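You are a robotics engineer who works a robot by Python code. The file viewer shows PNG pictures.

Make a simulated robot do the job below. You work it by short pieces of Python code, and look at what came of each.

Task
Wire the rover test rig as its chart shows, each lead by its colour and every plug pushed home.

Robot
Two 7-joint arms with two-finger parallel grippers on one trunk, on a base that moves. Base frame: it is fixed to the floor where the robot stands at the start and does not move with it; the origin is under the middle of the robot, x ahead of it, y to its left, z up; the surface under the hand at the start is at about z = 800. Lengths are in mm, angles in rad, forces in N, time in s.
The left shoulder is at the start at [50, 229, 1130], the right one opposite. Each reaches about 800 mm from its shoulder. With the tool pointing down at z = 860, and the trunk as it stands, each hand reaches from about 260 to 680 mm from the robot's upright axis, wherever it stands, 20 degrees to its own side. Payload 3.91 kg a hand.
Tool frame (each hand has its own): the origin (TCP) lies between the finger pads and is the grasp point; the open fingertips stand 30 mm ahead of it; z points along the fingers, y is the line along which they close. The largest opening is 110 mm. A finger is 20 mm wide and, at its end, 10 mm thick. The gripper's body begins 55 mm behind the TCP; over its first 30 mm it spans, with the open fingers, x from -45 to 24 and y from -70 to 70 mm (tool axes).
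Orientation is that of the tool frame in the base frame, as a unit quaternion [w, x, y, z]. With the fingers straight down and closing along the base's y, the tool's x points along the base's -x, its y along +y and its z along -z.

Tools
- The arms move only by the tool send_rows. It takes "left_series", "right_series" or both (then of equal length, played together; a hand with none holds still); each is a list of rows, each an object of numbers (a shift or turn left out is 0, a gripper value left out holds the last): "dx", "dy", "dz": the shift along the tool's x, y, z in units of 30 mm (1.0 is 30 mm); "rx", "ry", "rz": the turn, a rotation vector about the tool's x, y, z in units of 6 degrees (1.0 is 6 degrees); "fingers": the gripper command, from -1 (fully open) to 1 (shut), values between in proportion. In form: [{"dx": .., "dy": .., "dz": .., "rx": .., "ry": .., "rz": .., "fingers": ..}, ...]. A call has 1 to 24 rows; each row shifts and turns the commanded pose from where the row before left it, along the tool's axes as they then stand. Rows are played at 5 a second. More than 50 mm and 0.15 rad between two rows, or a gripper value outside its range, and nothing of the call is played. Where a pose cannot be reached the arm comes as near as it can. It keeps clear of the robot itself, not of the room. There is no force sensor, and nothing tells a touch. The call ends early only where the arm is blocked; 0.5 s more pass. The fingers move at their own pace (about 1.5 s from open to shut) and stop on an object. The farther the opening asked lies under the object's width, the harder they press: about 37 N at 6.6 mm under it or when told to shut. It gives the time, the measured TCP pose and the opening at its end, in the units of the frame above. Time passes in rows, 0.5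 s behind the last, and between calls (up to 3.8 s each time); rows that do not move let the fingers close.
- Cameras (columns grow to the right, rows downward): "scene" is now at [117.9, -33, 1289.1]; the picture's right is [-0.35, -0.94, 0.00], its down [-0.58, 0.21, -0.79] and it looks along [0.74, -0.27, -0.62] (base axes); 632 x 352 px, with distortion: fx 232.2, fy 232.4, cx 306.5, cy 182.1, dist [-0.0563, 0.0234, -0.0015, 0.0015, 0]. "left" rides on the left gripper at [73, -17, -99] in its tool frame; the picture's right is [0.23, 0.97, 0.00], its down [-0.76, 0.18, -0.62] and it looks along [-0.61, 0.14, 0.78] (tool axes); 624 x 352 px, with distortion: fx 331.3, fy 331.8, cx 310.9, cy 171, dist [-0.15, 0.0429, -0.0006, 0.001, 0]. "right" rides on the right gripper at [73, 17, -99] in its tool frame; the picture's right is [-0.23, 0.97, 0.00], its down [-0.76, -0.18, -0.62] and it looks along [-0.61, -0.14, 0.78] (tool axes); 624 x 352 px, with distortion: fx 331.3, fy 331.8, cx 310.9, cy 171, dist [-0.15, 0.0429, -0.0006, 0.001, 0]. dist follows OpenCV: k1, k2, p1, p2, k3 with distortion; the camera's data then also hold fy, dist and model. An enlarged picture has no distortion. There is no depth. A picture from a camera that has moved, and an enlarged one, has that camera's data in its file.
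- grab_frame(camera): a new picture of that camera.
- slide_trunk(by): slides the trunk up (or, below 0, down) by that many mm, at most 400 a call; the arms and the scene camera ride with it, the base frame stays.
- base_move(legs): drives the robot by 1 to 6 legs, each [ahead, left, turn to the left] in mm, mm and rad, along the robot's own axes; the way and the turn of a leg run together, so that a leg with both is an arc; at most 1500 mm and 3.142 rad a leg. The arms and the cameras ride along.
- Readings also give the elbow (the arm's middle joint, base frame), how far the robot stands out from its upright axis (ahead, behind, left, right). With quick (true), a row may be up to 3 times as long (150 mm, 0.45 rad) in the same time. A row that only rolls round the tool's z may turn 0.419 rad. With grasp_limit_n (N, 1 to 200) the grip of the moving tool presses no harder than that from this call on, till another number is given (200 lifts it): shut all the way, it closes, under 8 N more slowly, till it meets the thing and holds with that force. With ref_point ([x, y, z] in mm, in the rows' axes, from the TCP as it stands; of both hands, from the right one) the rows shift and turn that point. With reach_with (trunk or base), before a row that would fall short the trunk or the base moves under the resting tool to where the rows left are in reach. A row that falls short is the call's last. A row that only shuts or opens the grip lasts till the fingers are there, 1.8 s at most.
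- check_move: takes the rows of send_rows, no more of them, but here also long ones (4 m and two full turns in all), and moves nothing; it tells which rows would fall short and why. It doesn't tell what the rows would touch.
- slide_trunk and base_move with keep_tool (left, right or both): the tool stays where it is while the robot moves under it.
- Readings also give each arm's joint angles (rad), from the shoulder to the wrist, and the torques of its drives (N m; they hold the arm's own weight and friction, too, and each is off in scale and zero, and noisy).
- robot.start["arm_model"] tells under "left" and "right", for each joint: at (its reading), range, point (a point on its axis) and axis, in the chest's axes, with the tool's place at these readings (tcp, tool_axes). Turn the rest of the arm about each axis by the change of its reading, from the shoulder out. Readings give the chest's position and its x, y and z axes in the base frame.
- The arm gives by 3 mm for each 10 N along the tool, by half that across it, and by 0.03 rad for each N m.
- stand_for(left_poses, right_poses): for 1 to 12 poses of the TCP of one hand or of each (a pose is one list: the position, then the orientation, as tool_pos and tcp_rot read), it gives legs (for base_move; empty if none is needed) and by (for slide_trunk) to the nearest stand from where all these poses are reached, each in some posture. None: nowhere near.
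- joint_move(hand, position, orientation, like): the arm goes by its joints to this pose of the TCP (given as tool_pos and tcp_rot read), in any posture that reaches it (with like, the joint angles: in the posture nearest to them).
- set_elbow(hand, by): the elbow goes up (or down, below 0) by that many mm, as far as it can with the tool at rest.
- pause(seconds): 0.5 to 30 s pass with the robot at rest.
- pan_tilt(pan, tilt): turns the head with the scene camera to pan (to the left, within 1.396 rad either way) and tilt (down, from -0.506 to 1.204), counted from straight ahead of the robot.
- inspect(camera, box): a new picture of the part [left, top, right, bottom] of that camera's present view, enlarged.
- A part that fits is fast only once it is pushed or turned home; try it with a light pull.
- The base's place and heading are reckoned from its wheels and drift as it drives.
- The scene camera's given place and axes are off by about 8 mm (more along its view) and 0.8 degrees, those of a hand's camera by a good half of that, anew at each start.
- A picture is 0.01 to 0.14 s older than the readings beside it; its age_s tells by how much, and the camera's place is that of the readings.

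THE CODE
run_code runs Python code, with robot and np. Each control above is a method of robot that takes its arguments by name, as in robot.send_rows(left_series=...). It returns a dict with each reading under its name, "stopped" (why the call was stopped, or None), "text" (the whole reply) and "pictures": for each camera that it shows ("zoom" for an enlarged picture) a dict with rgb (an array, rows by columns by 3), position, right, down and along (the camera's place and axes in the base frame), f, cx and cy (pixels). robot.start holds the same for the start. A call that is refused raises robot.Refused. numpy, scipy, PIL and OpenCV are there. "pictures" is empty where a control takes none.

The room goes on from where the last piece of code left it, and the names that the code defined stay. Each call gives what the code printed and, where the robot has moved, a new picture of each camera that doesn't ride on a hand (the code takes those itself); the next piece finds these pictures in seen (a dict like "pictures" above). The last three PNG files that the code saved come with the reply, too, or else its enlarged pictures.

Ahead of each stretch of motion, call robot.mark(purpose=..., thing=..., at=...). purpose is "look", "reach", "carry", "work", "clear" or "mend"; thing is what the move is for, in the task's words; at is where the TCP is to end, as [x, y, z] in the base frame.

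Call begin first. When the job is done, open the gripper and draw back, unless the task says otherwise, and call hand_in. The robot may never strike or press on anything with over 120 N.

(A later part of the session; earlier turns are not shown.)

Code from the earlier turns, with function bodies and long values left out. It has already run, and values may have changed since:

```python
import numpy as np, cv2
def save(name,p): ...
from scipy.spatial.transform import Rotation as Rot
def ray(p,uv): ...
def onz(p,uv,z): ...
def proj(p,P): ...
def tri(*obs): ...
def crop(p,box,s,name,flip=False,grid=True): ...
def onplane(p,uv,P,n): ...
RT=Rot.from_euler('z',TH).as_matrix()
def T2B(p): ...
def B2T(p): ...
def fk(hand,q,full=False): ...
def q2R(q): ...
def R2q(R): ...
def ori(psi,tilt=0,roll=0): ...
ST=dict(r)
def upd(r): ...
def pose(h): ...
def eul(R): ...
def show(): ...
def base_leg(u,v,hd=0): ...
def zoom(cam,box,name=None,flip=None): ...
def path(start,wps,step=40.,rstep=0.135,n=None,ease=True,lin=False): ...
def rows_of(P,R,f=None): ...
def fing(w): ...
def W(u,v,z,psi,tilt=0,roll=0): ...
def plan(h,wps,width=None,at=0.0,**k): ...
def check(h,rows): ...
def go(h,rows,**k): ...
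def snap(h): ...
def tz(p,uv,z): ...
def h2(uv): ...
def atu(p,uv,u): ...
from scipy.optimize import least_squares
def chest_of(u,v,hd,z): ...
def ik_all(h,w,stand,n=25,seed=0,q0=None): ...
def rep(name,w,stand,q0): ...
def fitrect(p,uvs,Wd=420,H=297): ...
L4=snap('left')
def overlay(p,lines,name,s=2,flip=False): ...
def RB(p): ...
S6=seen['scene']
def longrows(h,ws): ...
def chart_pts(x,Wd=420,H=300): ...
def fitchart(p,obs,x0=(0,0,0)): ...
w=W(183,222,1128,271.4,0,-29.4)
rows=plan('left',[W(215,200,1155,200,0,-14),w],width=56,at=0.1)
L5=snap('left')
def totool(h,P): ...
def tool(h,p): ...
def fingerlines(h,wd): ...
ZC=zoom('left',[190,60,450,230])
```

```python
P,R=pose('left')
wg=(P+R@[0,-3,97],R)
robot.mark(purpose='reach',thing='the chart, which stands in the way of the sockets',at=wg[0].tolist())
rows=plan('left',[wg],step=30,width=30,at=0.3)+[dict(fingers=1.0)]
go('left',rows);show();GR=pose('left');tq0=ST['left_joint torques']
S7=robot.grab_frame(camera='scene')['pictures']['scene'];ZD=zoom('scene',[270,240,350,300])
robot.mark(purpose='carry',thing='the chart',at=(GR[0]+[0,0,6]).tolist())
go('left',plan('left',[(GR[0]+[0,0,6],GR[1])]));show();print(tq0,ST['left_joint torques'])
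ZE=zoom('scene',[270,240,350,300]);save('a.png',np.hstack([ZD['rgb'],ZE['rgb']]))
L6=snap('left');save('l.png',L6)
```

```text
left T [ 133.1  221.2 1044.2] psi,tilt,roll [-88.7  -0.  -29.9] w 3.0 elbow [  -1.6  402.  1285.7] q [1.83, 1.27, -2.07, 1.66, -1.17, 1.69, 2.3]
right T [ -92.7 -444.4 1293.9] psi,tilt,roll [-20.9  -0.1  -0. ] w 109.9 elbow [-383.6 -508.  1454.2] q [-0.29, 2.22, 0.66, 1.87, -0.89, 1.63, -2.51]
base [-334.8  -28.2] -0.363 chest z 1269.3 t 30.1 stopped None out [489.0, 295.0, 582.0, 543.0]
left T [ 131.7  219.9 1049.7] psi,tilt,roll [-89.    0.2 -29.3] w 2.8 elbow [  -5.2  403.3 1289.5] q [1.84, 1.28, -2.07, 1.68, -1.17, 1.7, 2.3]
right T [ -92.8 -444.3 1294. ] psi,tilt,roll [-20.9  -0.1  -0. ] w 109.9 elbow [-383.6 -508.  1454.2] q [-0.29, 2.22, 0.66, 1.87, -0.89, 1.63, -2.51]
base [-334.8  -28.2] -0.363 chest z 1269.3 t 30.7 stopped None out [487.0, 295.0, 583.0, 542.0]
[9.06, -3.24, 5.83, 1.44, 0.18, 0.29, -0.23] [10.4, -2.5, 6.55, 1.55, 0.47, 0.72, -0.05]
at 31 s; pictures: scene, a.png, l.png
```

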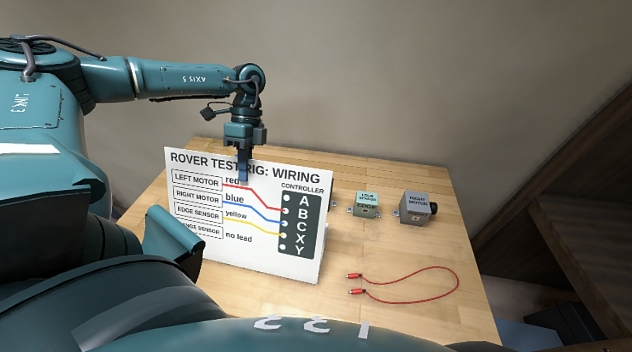

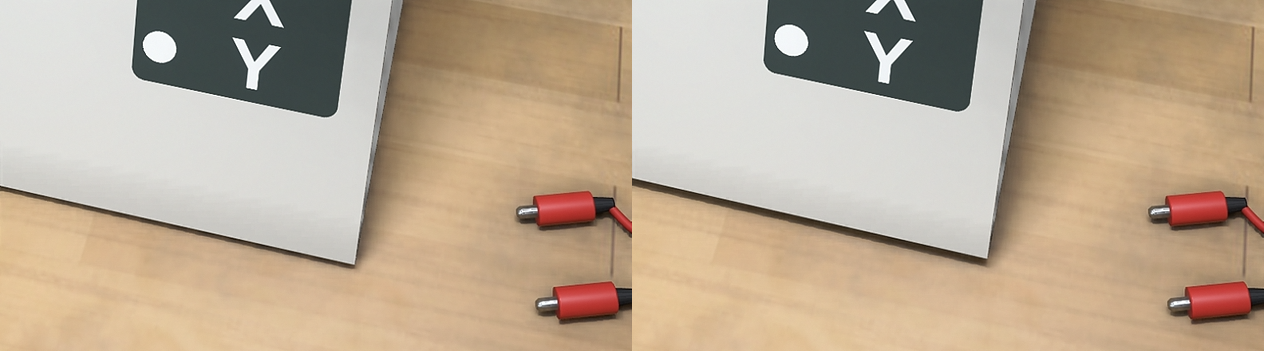

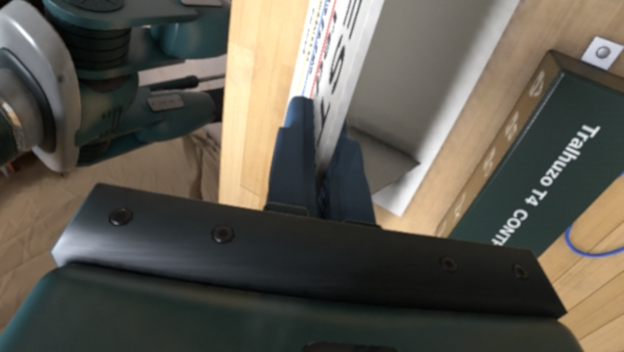

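```python
def zsave(z,name,s=2,flip=False,step=50):
    a=cv2.resize(z['rgb'],None,fx=s,fy=s,interpolation=cv2.INTER_CUBIC).copy()
    H,Wd=z['rgb'].shape[:2]
    for u in range(step,Wd,step):
        x=int((u+.5)*s-.5);cv2.line(a,(x,0),(x,7),(255,0,255),1);cv2.putText(a,str(u),(x-12,19),0,0.38,(255,0,255),1)
    for v in range(step,H,step):
        y=int((v+.5)*s-.5);cv2.line(a,(0,y),(7,y),(255,0,255),1);cv2.putText(a,str(v),(9,y+4),0,0.38,(255,0,255),1)
    save(name,a)
ZF=zoom('scene',[320,150,470,240]);zsave(ZF,'a.png')
RR=snap('right');save('r.png',cv2.resize(RR['rgb'],None,fx=2,fy=2,interpolation=cv2.INTER_CUBIC))
```

```text
at 31 s; pictures: a.png, r.png
```

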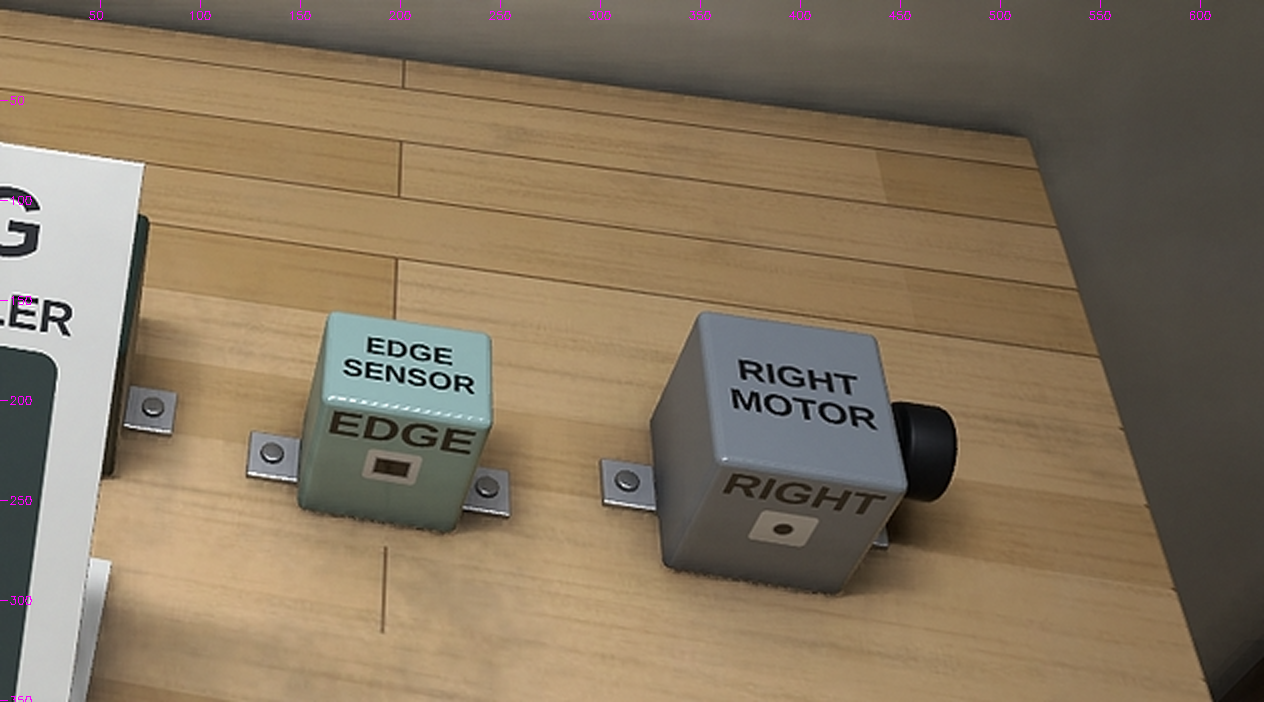

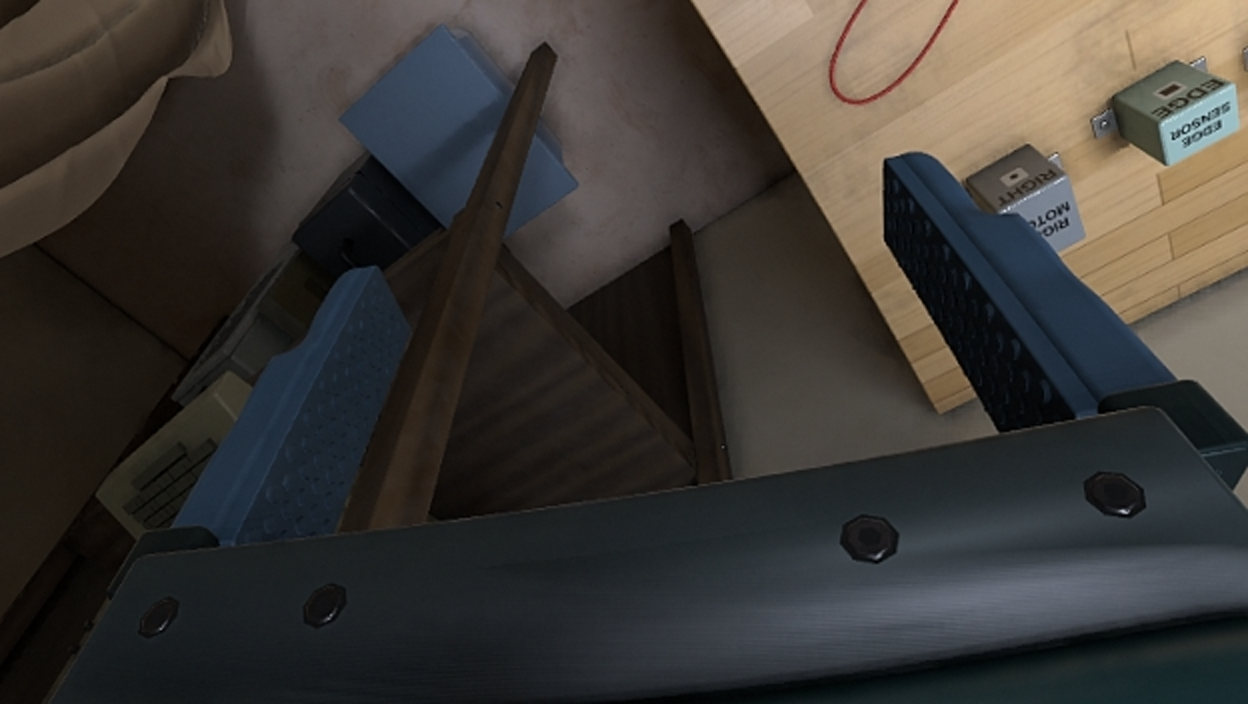

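```python
for uv in[(232,70),(168,80),(60,220),(222,10)]: print('heap',[tz(RR,h2(uv),z) for z in(0,200,400)])
print('wall foot',tz(RR,h2((795,172)),0),tz(RR,h2((695,230)),0),'tBR',tz(RR,h2((940,413)),810),tz(RR,h2((1240,275)),810),'side',tz(RR,h2((692,0)),810))
for uv in[(400,240),(420,225),(330,245),(100,350),(200,330)]: print('L5 heap',[tz(L5,h2(uv),z) for z in(0,300,600)])
print('back edge',[tz(ZF,h2(uv),810) for uv in[(0,10),(403,60),(1028,137)]])
print('RM',[tz(ZF,h2(uv),810) for uv in[(665,568),(840,595),(650,425)]])
a=tz(ZF,h2((665,568)),810);print(atu(ZF,h2((715,463)),a[0]))
print('EDGE',[tz(ZF,h2(uv),810) for uv in[(300,508),(455,532)]]);a=tz(ZF,h2((300,508)),810);print(atu(ZF,h2((322,402)),a[0]))
print('RR',[tz(RR,h2(uv),810) for uv in[(1028,143),(963,180),(1180,60),(1113,97)]])
```

```text
heap [array([ -318.9, -1303.9,     0. ]), array([ -295.2, -1174.6,   200. ]), array([ -271.5, -1045.2,   400. ])]
heap [array([ -397.2, -1442.7,     0. ]), array([ -362.3, -1293.3,   200. ]), array([ -327.3, -1144. ,   400. ])]
heap [array([ -374.2, -2005.9,     0. ]), array([ -342.6, -1775.7,   200. ]), array([ -310.9, -1545.5,   400. ])]
heap [array([ -411.6, -1220.9,     0. ]), array([ -374.5, -1103.5,   200. ]), array([-337.5, -986. ,  400. ])]
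wall foot [ 576.6 -422.4    0. ] [ 581.1 -688.3    0. ] tBR [ 553.6 -389.2  810. ] [547.7 -12.3 810. ] side [ -34.1 -415.1  810. ]
L5 heap [array([-923.3, -783.3,    0. ]), array([-643.7, -518.1,  300. ]), array([-364.2, -253. ,  600. ])]
L5 heap [array([-852.8, -698.6,    0. ]), array([-590.5, -454.2,  300. ]), array([-328.3, -209.9,  600. ])]
L5 heap [array([-1221.4,  -952.1,     0. ]), array([-868.7, -645.5,  300. ]), array([-516. , -338.9,  600. ])]
L5 heap [array([-3416.7, -2829.6,     0. ]), array([-2525.1, -2062.2,   300. ]), array([-1633.5, -1294.7,   600. ])]
L5 heap [array([-2130.9, -1870.5,     0. ]), array([-1555. , -1338.4,   300. ]), array([-979. , -806.4,  600. ])]
back edge [array([540.6, 133.9, 810. ]), array([549.4, -84.3, 810. ]), array([ 562.4, -397.4,  810. ])]
RM [array([ 247.6, -206.9,  810. ]), array([ 250.8, -274.7,  810. ]), array([ 323. , -203.6,  810. ])]
[ 247.6 -205.6  879.4]
EDGE [array([242.6, -59.7, 810. ]), array([ 245.5, -123.2,  810. ])]
[242.6 -58.3 879.3]
RR [array([ 245.6, -203.7,  810. ]), array([ 248.9, -272.2,  810. ]), array([241.8, -54.4, 810. ]), array([ 243.9, -118.1,  810. ])]
at 31 s; pictures: none, as the robot has not moved
```

```python
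robot.mark(purpose='carry',thing='the chart, aside to the free back corner',at=T2B([396,-135,1044.5]).tolist())
RL=-29.7
rows=plan('left',[W(132,221,1148,271.3,0,RL)],step=35)
go('left',rows);show()
ws=[W(168,145,1150,225,0,RL),W(220,55,1150,180,0,RL),W(295,-55,1150,130,0,RL),W(396,-135,1142,91.4,0,RL)]
rows=plan('left',ws,n=24);check('left',rows)
if ST['left_gripper_width']>1.5 and not ST['stopped']:
    go('left',rows);show()
L7=snap('left');save('l.png',cv2.resize(L7['rgb'],None,fx=2,fy=2,interpolation=cv2.INTER_CUBIC))
```

```text
left T [ 133.9  221.2 1149.9] psi,tilt,roll [-88.5  -0.3 -29.6] w 2.8 elbow [  -9.5  407.1 1305.7] q [1.99, 1.29, -1.94, 1.67, -1.08, 1.97, 2.4]
right T [ -92.5 -444.3 1293.9] psi,tilt,roll [-20.8  -0.1  -0. ] w 109.9 elbow [-383.6 -508.  1454.2] q [-0.29, 2.22, 0.66, 1.87, -0.89, 1.63, -2.51]
base [-334.8  -28.2] -0.363 chest z 1269.3 t 32.2 stopped None out [492.0, 295.0, 582.0, 542.0]
24 every row is in reach
left T [ 396.3 -134.1 1141.5] psi,tilt,roll [ 91.9  -0.4 -29.6] w 2.8 elbow [  85.7   71.3 1311.6] q [1.73, 0.11, -1.89, 0.61, -1.64, 1.2, -0.62]
right T [ -92.4 -444.4 1293.8] psi,tilt,roll [-20.8  -0.1  -0. ] w 109.9 elbow [-386.1 -510.7 1457.4] q [-0.29, 2.22, 0.66, 1.87, -0.9, 1.62, -2.51]
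base [-334.8  -28.2] -0.363 chest z 1271.4 t 37.8 stopped None out [749.0, 295.0, 313.0, 543.0]
at 38 s; pictures: scene, l.png
```

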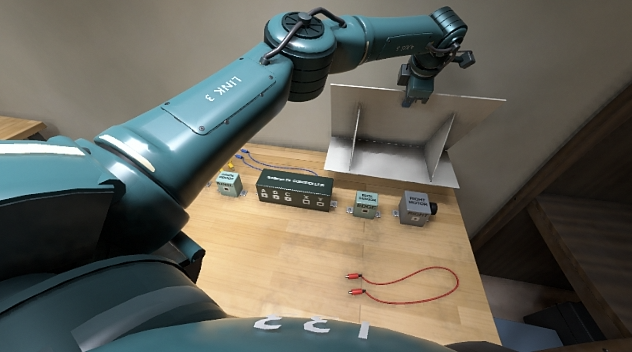

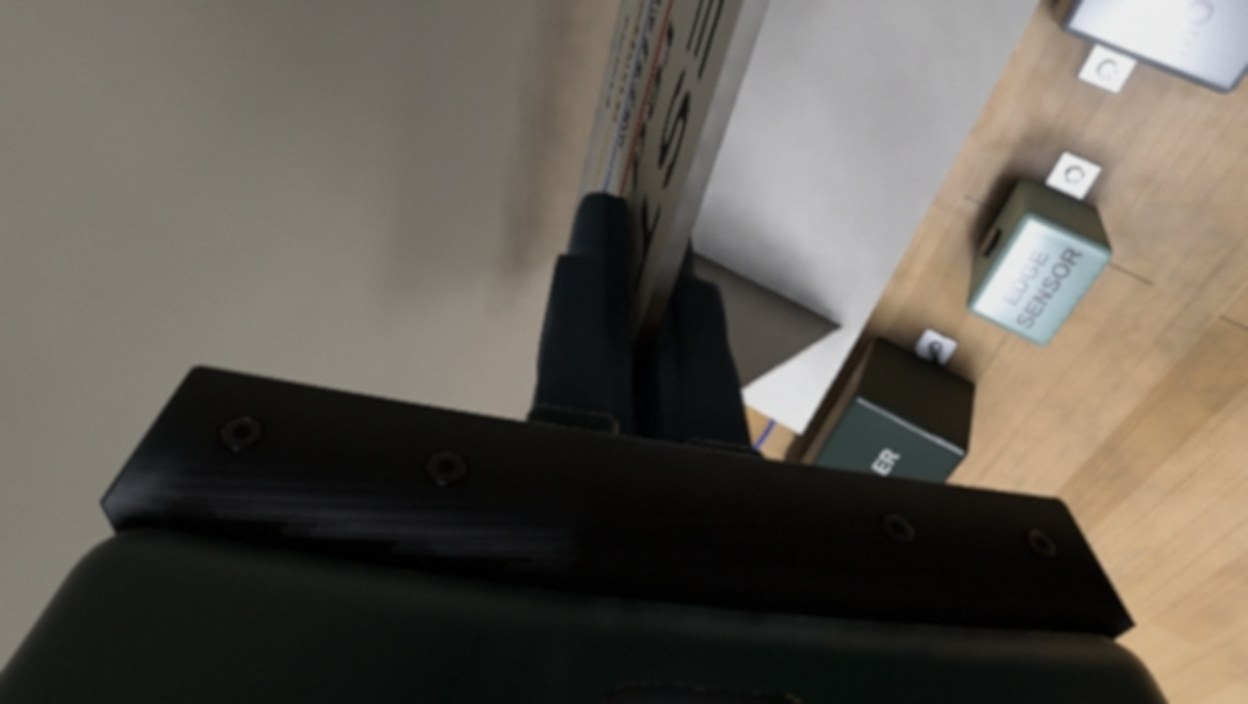

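```python
S8=seen['scene']
ZG=zoom('scene',[300,140,470,235]);zsave(ZG,'a.png')
ZH=zoom('scene',[245,155,345,215]);zsave(ZH,'b.png')
print([tz(L7,h2(uv),910) for uv in[(1037,0),(802,433)]])
print([tz(S8,uv,910) for uv in[(324,169),(459,187)]])
```

```text
[array([ 350.6, -205.7,  910. ]), array([343.4,  46.8, 910. ])]
[array([332.2,  57.7, 910. ]), array([ 349.9, -357.5,  910. ])]
at 38 s; pictures: a.png, b.png
```

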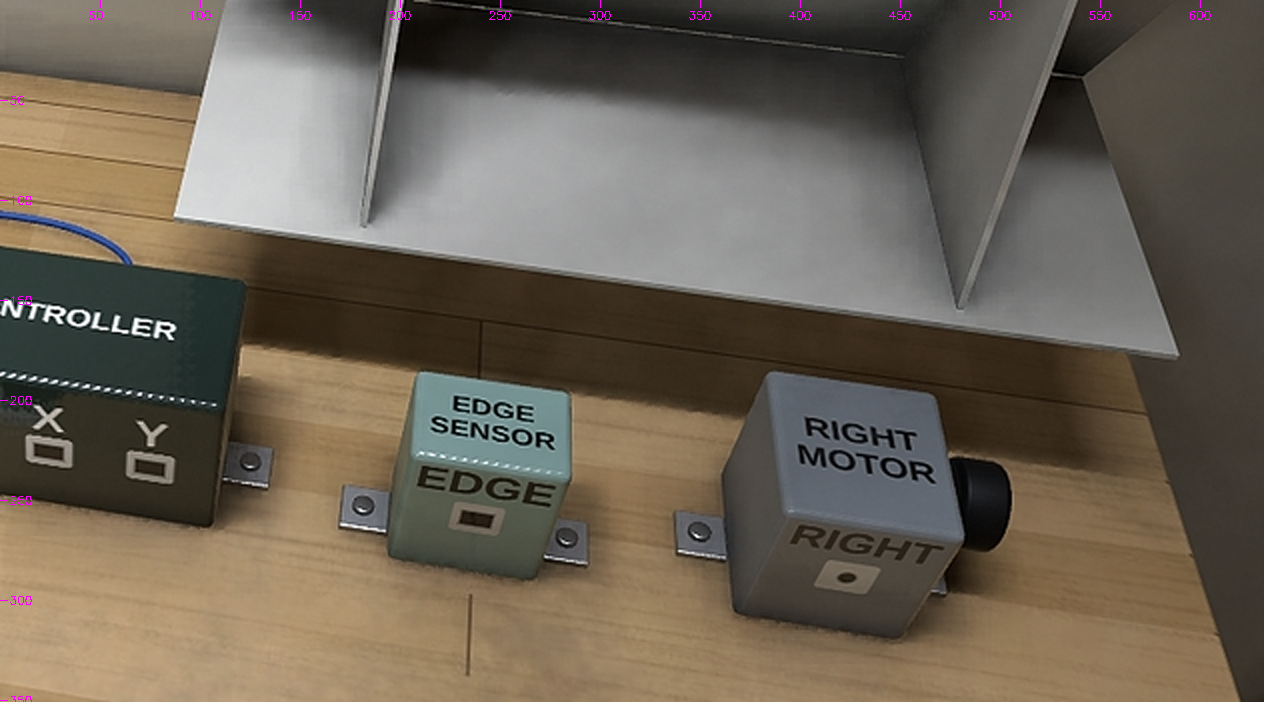

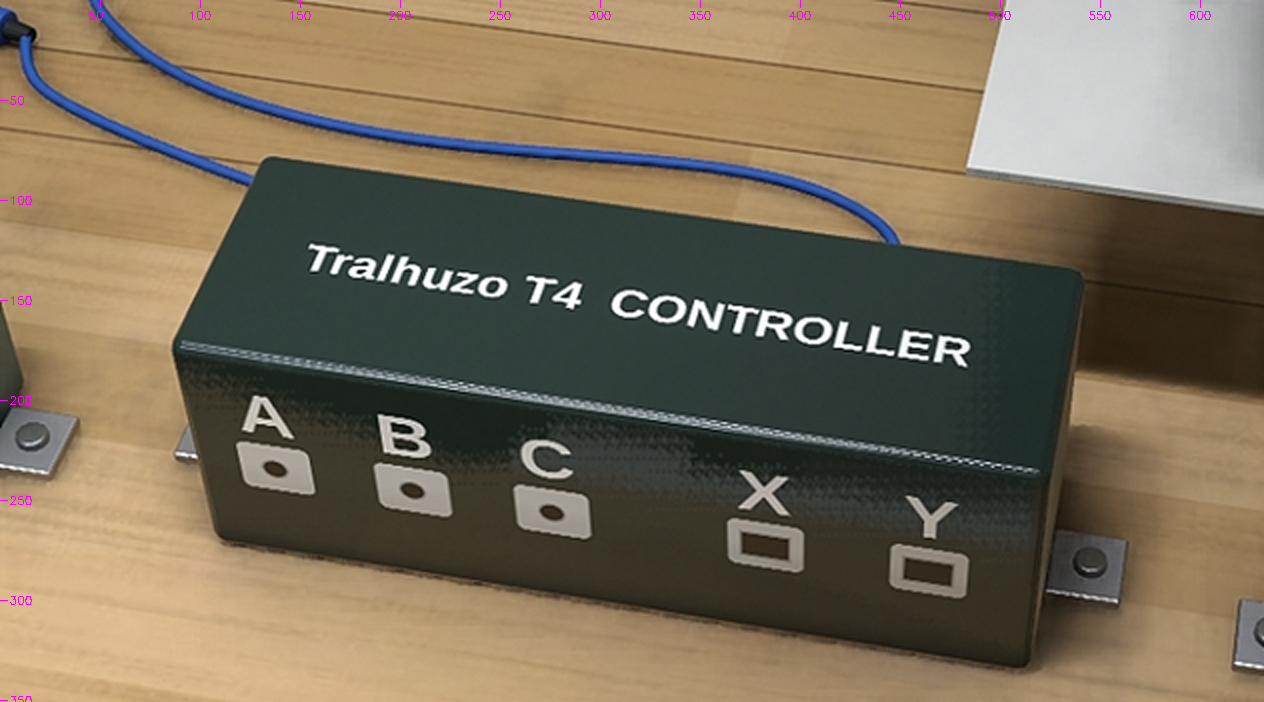

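```python
ZI=zoom('scene',[315,70,520,195]);zsave(ZI,'a.png')
```

```text
at 38 s; pictures: a.png
```

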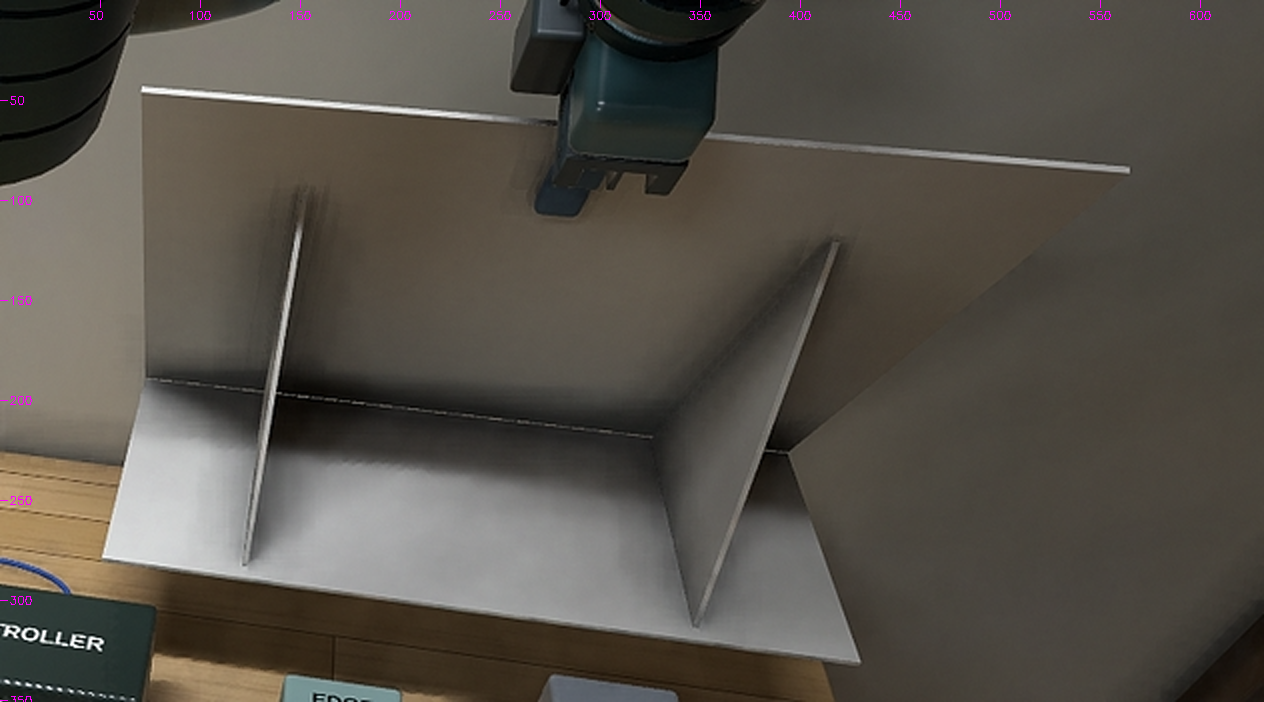

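```python
def fitchart6(p,obs,x0):
    M=dict(BR=[3,0,3],BL=[3,420,3],TR=[148.5,0,260.6],TL=[148.5,420,260.6],FR=[185,0,3],FL=[185,420,3])
    def pts(x):
        R=RT@Rot.from_euler('ZYX',x[3:6],degrees=True).as_matrix();return {k:T2B(x[:3])+R@np.array(m,float) for k,m in M.items()}
    s=least_squares(lambda x:np.concatenate([proj(p,pts(x)[k])-uv for k,uv in obs.items()]),x0)
    print(s.x,np.round(s.fun,1));print({k:B2T(v).round().tolist() for k,v in pts(s.x).items()});return s.x
fitchart6(ZI,dict(TR=h2((142,90)),TL=h2((1130,171)),BR=h2((146,379)),BL=h2((789,453)),FR=h2((103,557)),FL=h2((860,661))),[527,75,907,181,0,0])
print(proj(ZI,tool('left',[0,0,30]))*2)
```

```text
[520.6  66.  905.3 181.8  -0.5   0.2] [-0.3  1.   0.3  1.3 -1.7  0.9  0.3  1.4 -0.5 -2.4  1.5 -2.5]
{'BR': [518.0, 66.0, 908.0], 'BL': [531.0, -354.0, 910.0], 'TR': [375.0, 62.0, 1167.0], 'TL': [388.0, -357.0, 1169.0], 'FR': [336.0, 60.0, 910.0], 'FL': [349.0, -360.0, 912.0]}
[538.3 205.6]
at 38 s; pictures: none, as the robot has not moved
```

```python
def mosaic(cam,n=3,box=None):
    Wd,H=(632,352) if cam=='scene' else (624,352)
    b=box or [0,0,Wd,H];tw=(b[2]-b[0])/n;th=(b[3]-b[1])/n;T=[]
    for j in range(n):
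        for i in range(n):
            T.append(zoom(cam,[max(0,b[0]+i*tw-6),max(0,b[1]+j*th-4),min(Wd,b[0]+(i+1)*tw+6),min(H,b[1]+(j+1)*th+4)]))
    f=np.median([t['f'] for t in T])
    x0=min(-t['cx']/t['f'] for t in T);x1=max((t['rgb'].shape[1]-t['cx'])/t['f'] for t in T)
    y0=min(-t['cy']/t['f'] for t in T);y1=max((t['rgb'].shape[0]-t['cy'])/t['f'] for t in T)
    Wo,Ho=int((x1-x0)*f),int((y1-y0)*f);cx,cy=-x0*f,-y0*f
    acc=np.zeros((Ho,Wo,3),np.float32);ws=np.zeros((Ho,Wo),np.float32)
    for t in T:
        k=f/t['f'];M=np.array([[k,0,cx-k*t['cx']],[0,k,cy-k*t['cy']]])
        h_,w_=t['rgb'].shape[:2];wy=np.minimum(np.arange(h_),np.arange(h_)[::-1]).clip(0,15);wx=np.minimum(np.arange(w_),np.arange(w_)[::-1]).clip(0,15)
        wt=cv2.warpAffine(np.outer(wy,wx).astype(np.float32),M,(Wo,Ho));acc+=cv2.warpAffine(t['rgb'].astype(np.float32),M,(Wo,Ho),flags=cv2.INTER_CUBIC)*wt[...,None];ws+=wt
    p={k:T[0][k] for k in('position','right','down','along')};p.update(f=f,cx=cx,cy=cy,rgb=(acc/np.maximum(ws,1e-6)[...,None]).clip(0,255).astype(np.uint8))
    if cam!='scene': p['tool']=pose(cam);p['w']=ST[cam+'_gripper_width']
    return p
M7=mosaic('left');save('m.png',M7);print(M7['rgb'].shape,M7['f'])
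robot.mark(purpose='carry',thing='the chart, aside to the free back corner',at=T2B([396,-135,1044]).tolist())
go('left',plan('left',[W(396,-135,1043.5,91.4,0,-29.7)],step=26));show();print(ST['left_joint torques'])
PLACE=pose('left')
M8=mosaic('left')
ZI=zoom('scene',[310,95,510,215]);zsave(ZI,'a.png')
```

```text
(988, 1763, 3) 808.7
left T [ 397.1 -134.4 1044.4] psi,tilt,roll [ 91.6   0.  -30.1] w 2.8 elbow [  88.1   67.3 1258.3] q [1.57, 0.09, -1.94, 0.57, -1.71, 1.05, -0.56]
right T [ -93.3 -444.2 1294.2] psi,tilt,roll [-20.8  -0.    0. ] w 109.9 elbow [-383.2 -509.2 1455.4] q [-0.29, 2.22, 0.66, 1.87, -0.9, 1.62, -2.51]
base [-334.8  -28.2] -0.363 chest z 1270.7 t 39.4 stopped None out [750.0, 295.0, 307.0, 543.0]
[17.51, 0.07, 2.6, 0.61, -0.48, -0.3, -0.2]
at 39 s; pictures: scene, m.png, a.png
```

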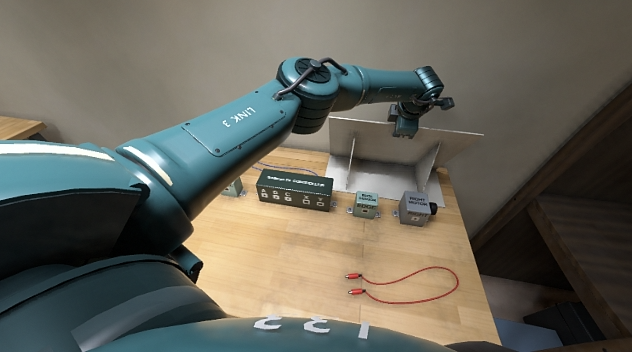

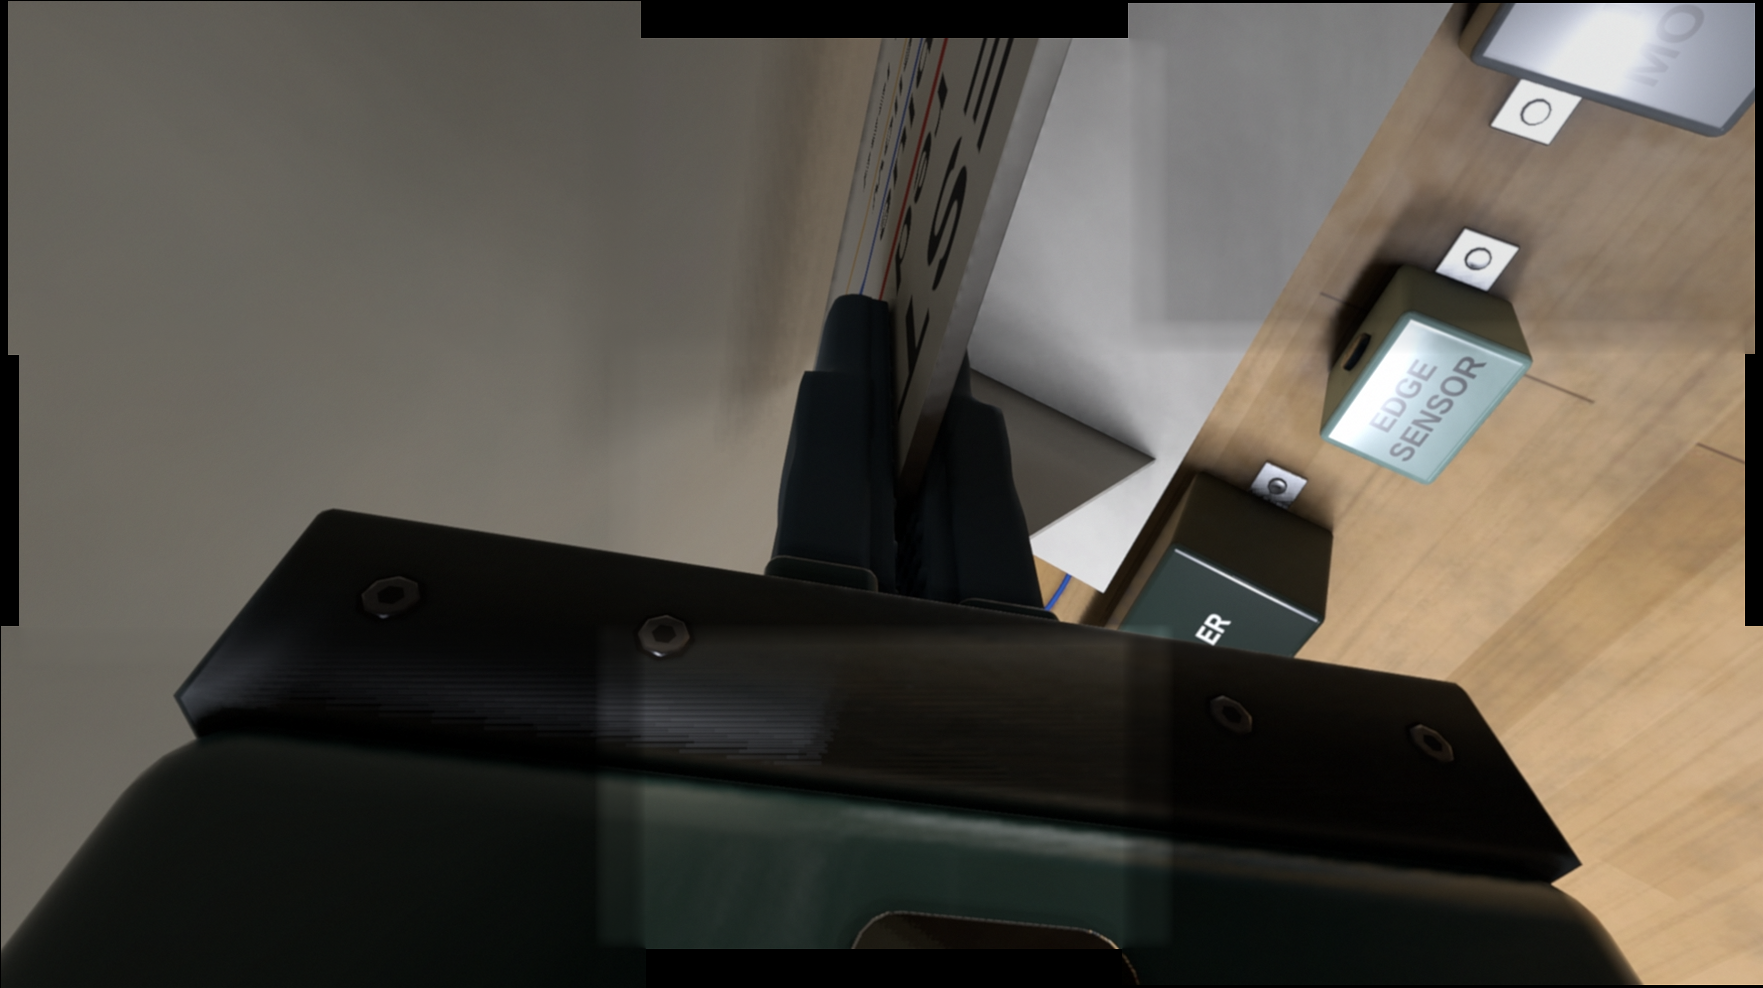

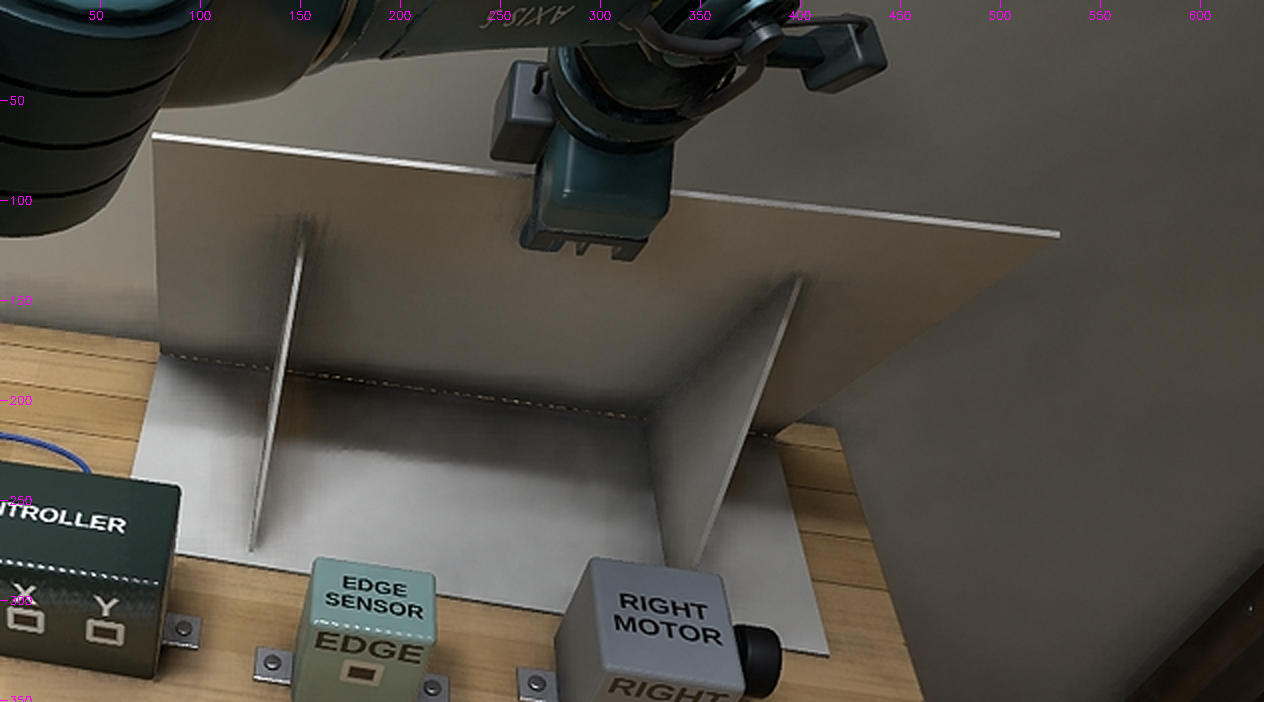

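```python
ZR=zoom('scene',[330,262,390,306]);zsave(ZR,'a.png')
save('m.png',M8['rgb'][:700,700:])
```

```text
at 39 s; pictures: a.png, m.png
```

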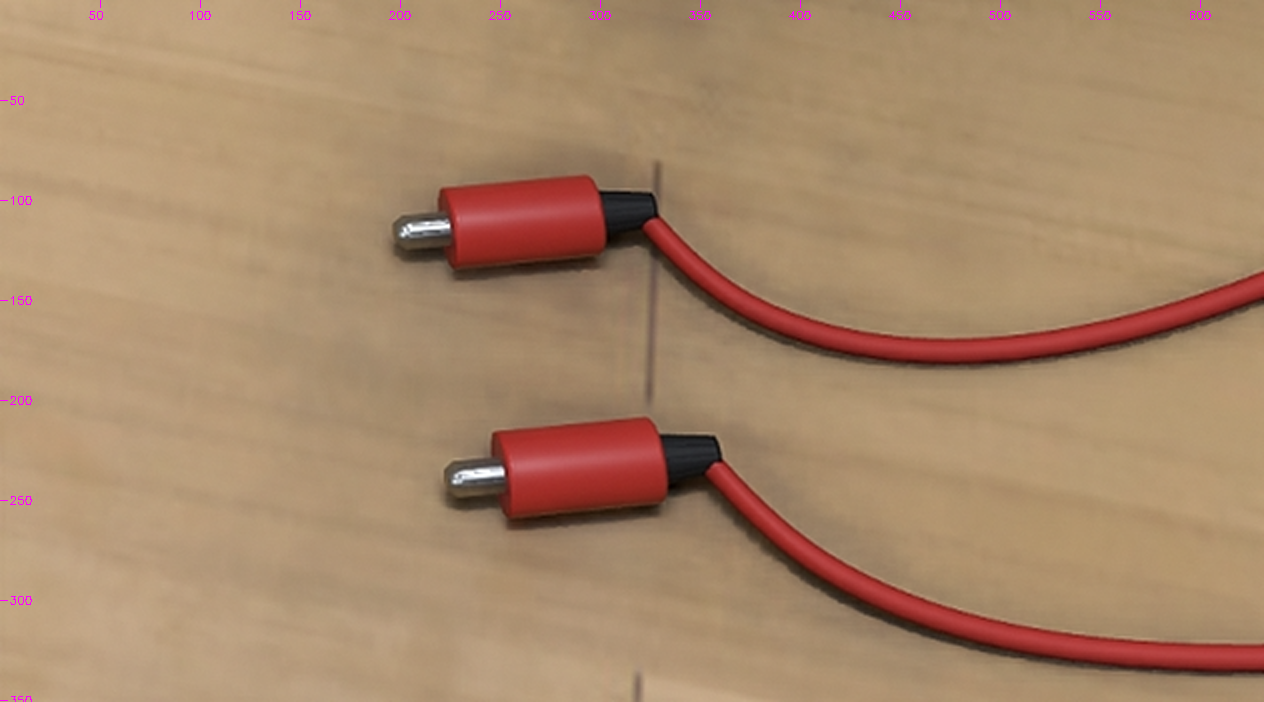

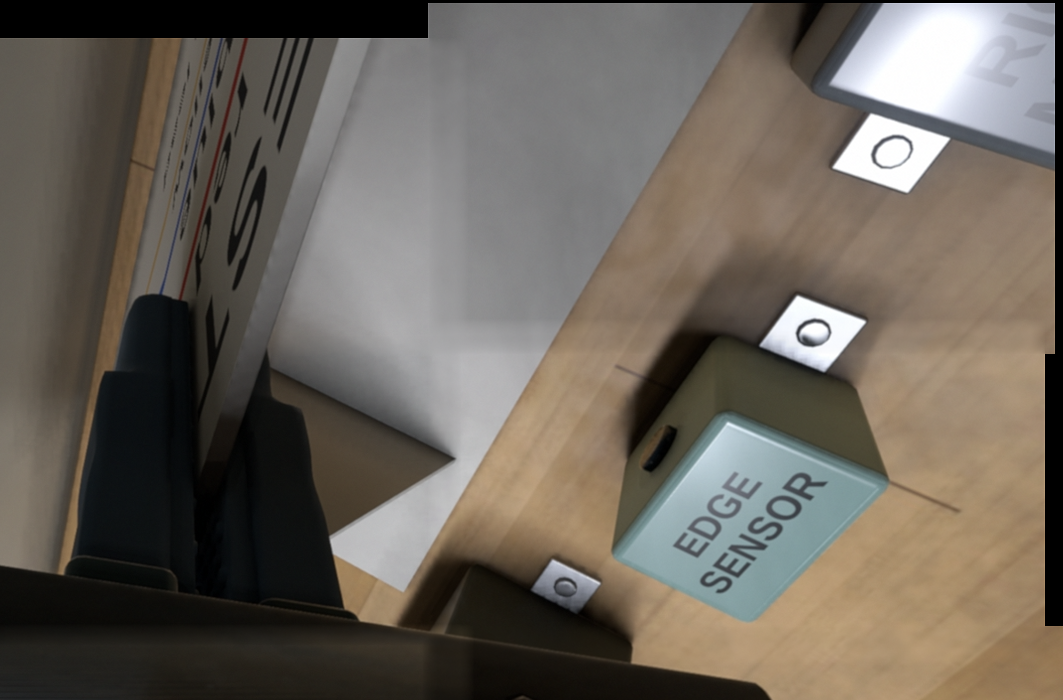

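```python
for nm,pp in dict(p1=[(393,234),(446,229),(601,213),(657,208),(520,180),(524,265)],p2=[(444,481),(498,476),(662,459),(720,455),(575,424),(580,513)]).items():
    X=[tz(ZR,h2(uv),818) for uv in pp];d=X[0]-X[3]
    print(nm,X[:4],'psi',np.degrees(np.arctan2(d[1],d[0])),'len',[round(np.linalg.norm(X[i]-X[i+1]),1) for i in range(3)],np.linalg.norm(X[4]-X[5]),'mid',(X[1]+X[2])/2)
FL,FR=tz(ZH,h2((220,540)),810),tz(ZH,h2((1028,668)),810);print(FL,FR)
nrm=np.cross(FL-FR,[0,0,1]);nrm/=np.linalg.norm(nrm)
for nm,uv in dict(A=(274,468),B=(412,490),C=(551,512),X=(765,545),Y=(928,571)).items(): print(nm,B2T(onplane(ZH,h2(uv),T2B(FL),RT@nrm)))
for nm,a,b in [('screw RM-L',(1535,111),(892+700,152)),('screw E-R',(1478,259),(814+700,332)),('screw C-R',(1276,485),(565+700,587))]:
    print(nm,tz(M7,a,815),tz(M8,b,815),B2T(tri((M7,a),(M8,b))[0]))
print([tz(ZG,h2(uv),815) for uv in[(700,531),(567,537),(250,461)]])
print(tz(M8,(1104,590),813))
```

```text
p1 [array([ 37.2, -58. , 818. ]), array([ 40.1, -66.6, 818. ]), array([ 49.1, -91.9, 818. ]), array([  52.2, -101. ,  818. ])] psi 109.18077201493877 len [np.float64(9.1), np.float64(26.8), np.float64(9.7)] 14.45010623499541 mid [ 44.6 -79.2 818. ]
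p2 [array([ -0.5, -70.8, 818. ]), array([  2.3, -79.2, 818. ]), array([  11.2, -104.7,  818. ]), array([  14. , -113.8,  818. ])] psi 108.69640242374786 len [np.float64(8.8), np.float64(27.0), np.float64(9.5)] 13.76041855555444 mid [  6.7 -92.  818. ]
[230.8 255.2 810. ] [240.5  19.3 810. ]
A [231.7 233.8 846.6]
B [233.3 193.8 846.2]
C [235.  154.1 846. ]
X [237.4  93.9 846. ]
Y [239.3  49.  845.6]
screw RM-L [ 297.8 -188.5  815. ] [ 296.2 -187.4  815. ] [ 303.3 -189.9  849. ]
screw E-R [ 281.4 -133.4  815. ] [ 280.6 -133.8  815. ] [ 281.8 -134.4  818.6]
screw C-R [292.4   2.2 815. ] [290.8   0.3 815. ] [290.    5.8 807. ]
[array([ 285.8, -191.9,  815. ]), array([ 268.5, -134.6,  815. ]), array([278.3,   8.6, 815. ])]
[346.8  47.7 813. ]
at 39 s; pictures: none, as the robot has not moved
```

```python
P,R=pose('left')
w1=(P+R@[0,0,-72],R)
wpre=W(47,-84,915,109,0,0)
robot.mark(purpose='clear',thing='the chart',at=w1[0].tolist())
go('left',[dict(fingers=fing(32))]+plan('left',[w1],step=36));show()
robot.mark(purpose='reach',thing='the red lead, first plug',at=T2B([45,-80,838]).tolist())
rows=plan('left',[W(270,-122,1105,95,0,-22),W(110,-95,1010,105,0,-6),wpre]);check('left',rows)
go('left',rows);show()
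M9=mosaic('left');save('m.png',M9)
```

```text
left T [ 361.1 -135.8 1107. ] psi,tilt,roll [ 91.3   0.1 -29.8] w 31.5 elbow [  96.9  104.  1312.5] q [1.73, 0.21, -1.94, 0.93, -1.73, 1.17, -0.39]
right T [ -92.7 -444.4 1293.9] psi,tilt,roll [-20.9  -0.1  -0. ] w 109.9 elbow [-382. -509. 1455.] q [-0.29, 2.22, 0.66, 1.87, -0.9, 1.62, -2.51]
base [-334.8  -28.2] -0.363 chest z 1270.6 t 41.3 stopped None out [726.0, 295.0, 349.0, 543.0]
12 every row is in reach
left T [ 46.2 -84.7 915.4] psi,tilt,roll [109.    0.2   0.3] w 31.5 elbow [ 102.4  174.8 1249.3] q [1.53, 0.44, -2.07, 1.88, -1.78, 1.09, 0.62]
right T [ -92.9 -444.3 1294.1] psi,tilt,roll [-20.9  -0.1  -0. ] w 109.9 elbow [-384.8 -509.  1455.3] q [-0.29, 2.22, 0.66, 1.87, -0.89, 1.63, -2.51]
base [-334.8  -28.2] -0.363 chest z 1267.2 t 44.4 stopped None out [461.0, 295.0, 412.0, 542.0]
at 44 s; pictures: scene, m.png
```

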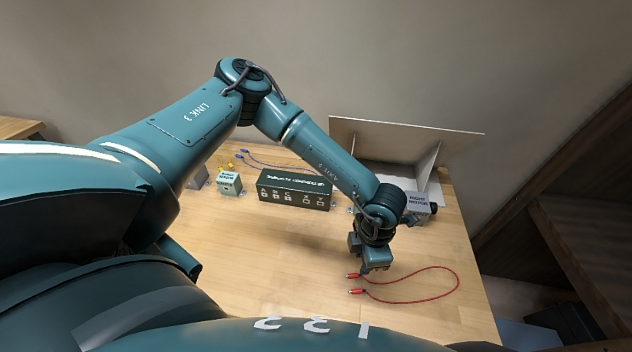

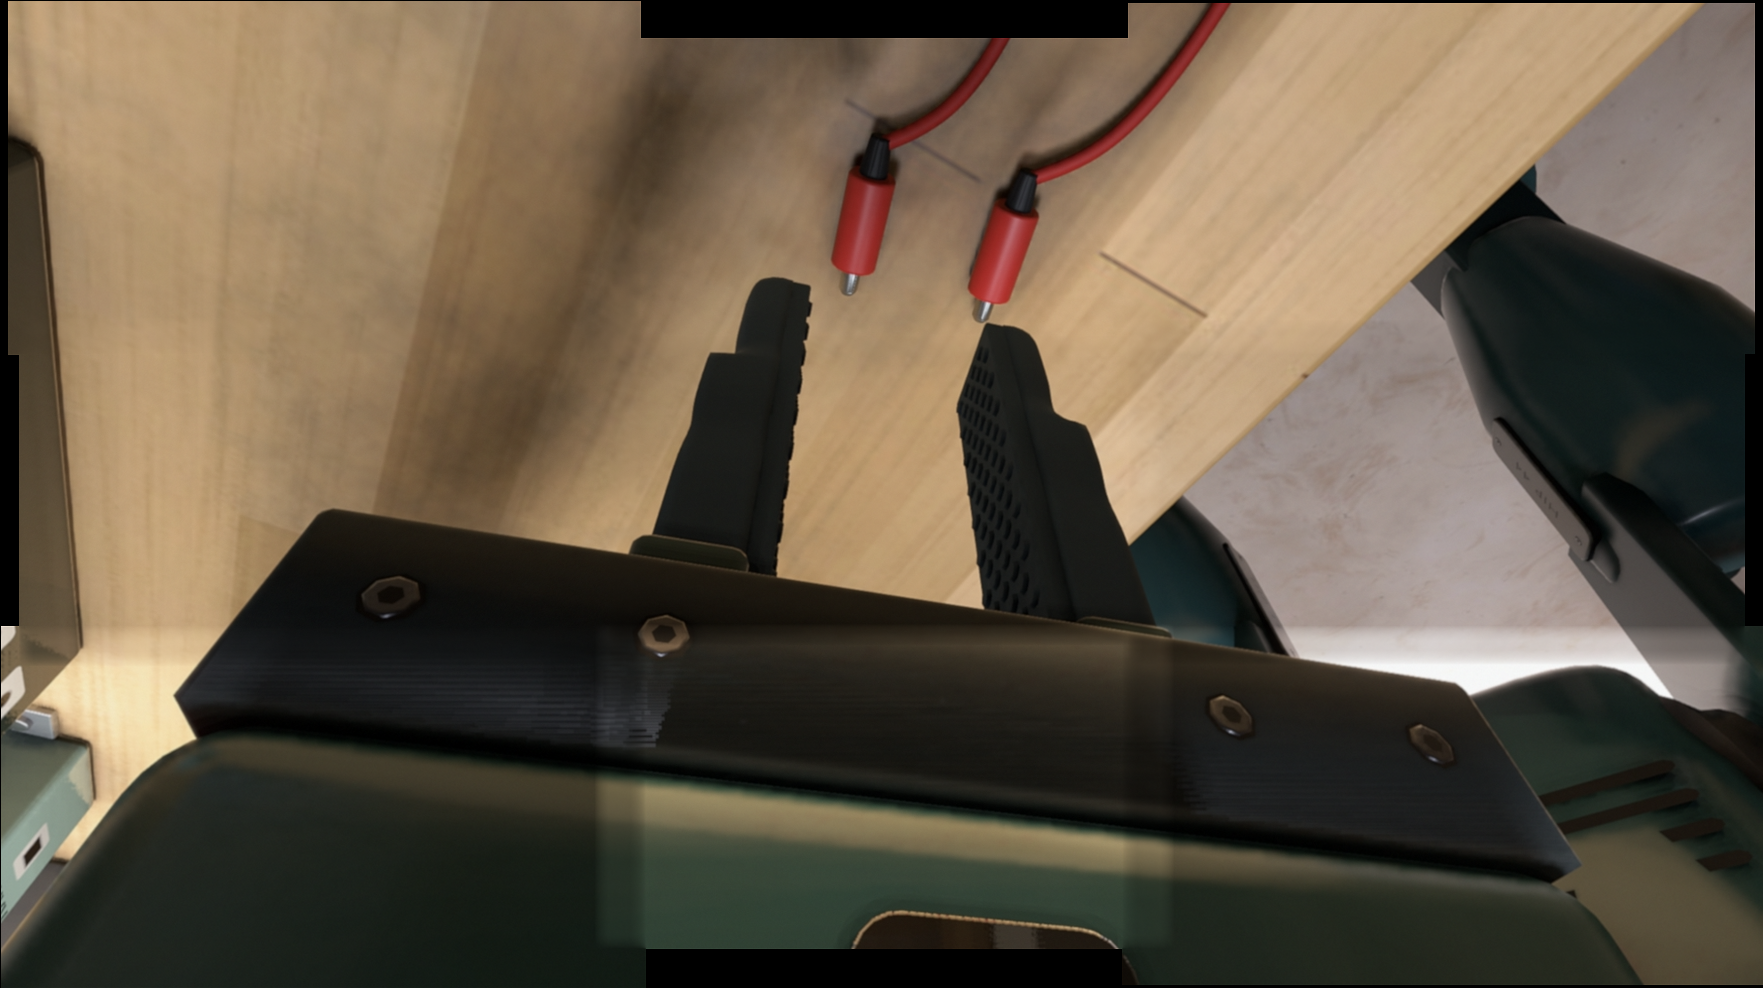

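```python
def hz(box,name=None,cam='left'):
    z=zoom(cam,box);z['tool']=pose(cam);z['w']=ST[cam+'_gripper_width']
    if name: zsave(z,name)
    return z
Z9a=hz([270,15,450,125],'a.png')
Z9b=hz([220,80,420,200],'b.png')
Z9s=zoom('scene',[330,225,420,300]);zsave(Z9s,'c.png')
```

```text
at 44 s; pictures: a.png, b.png, c.png
```

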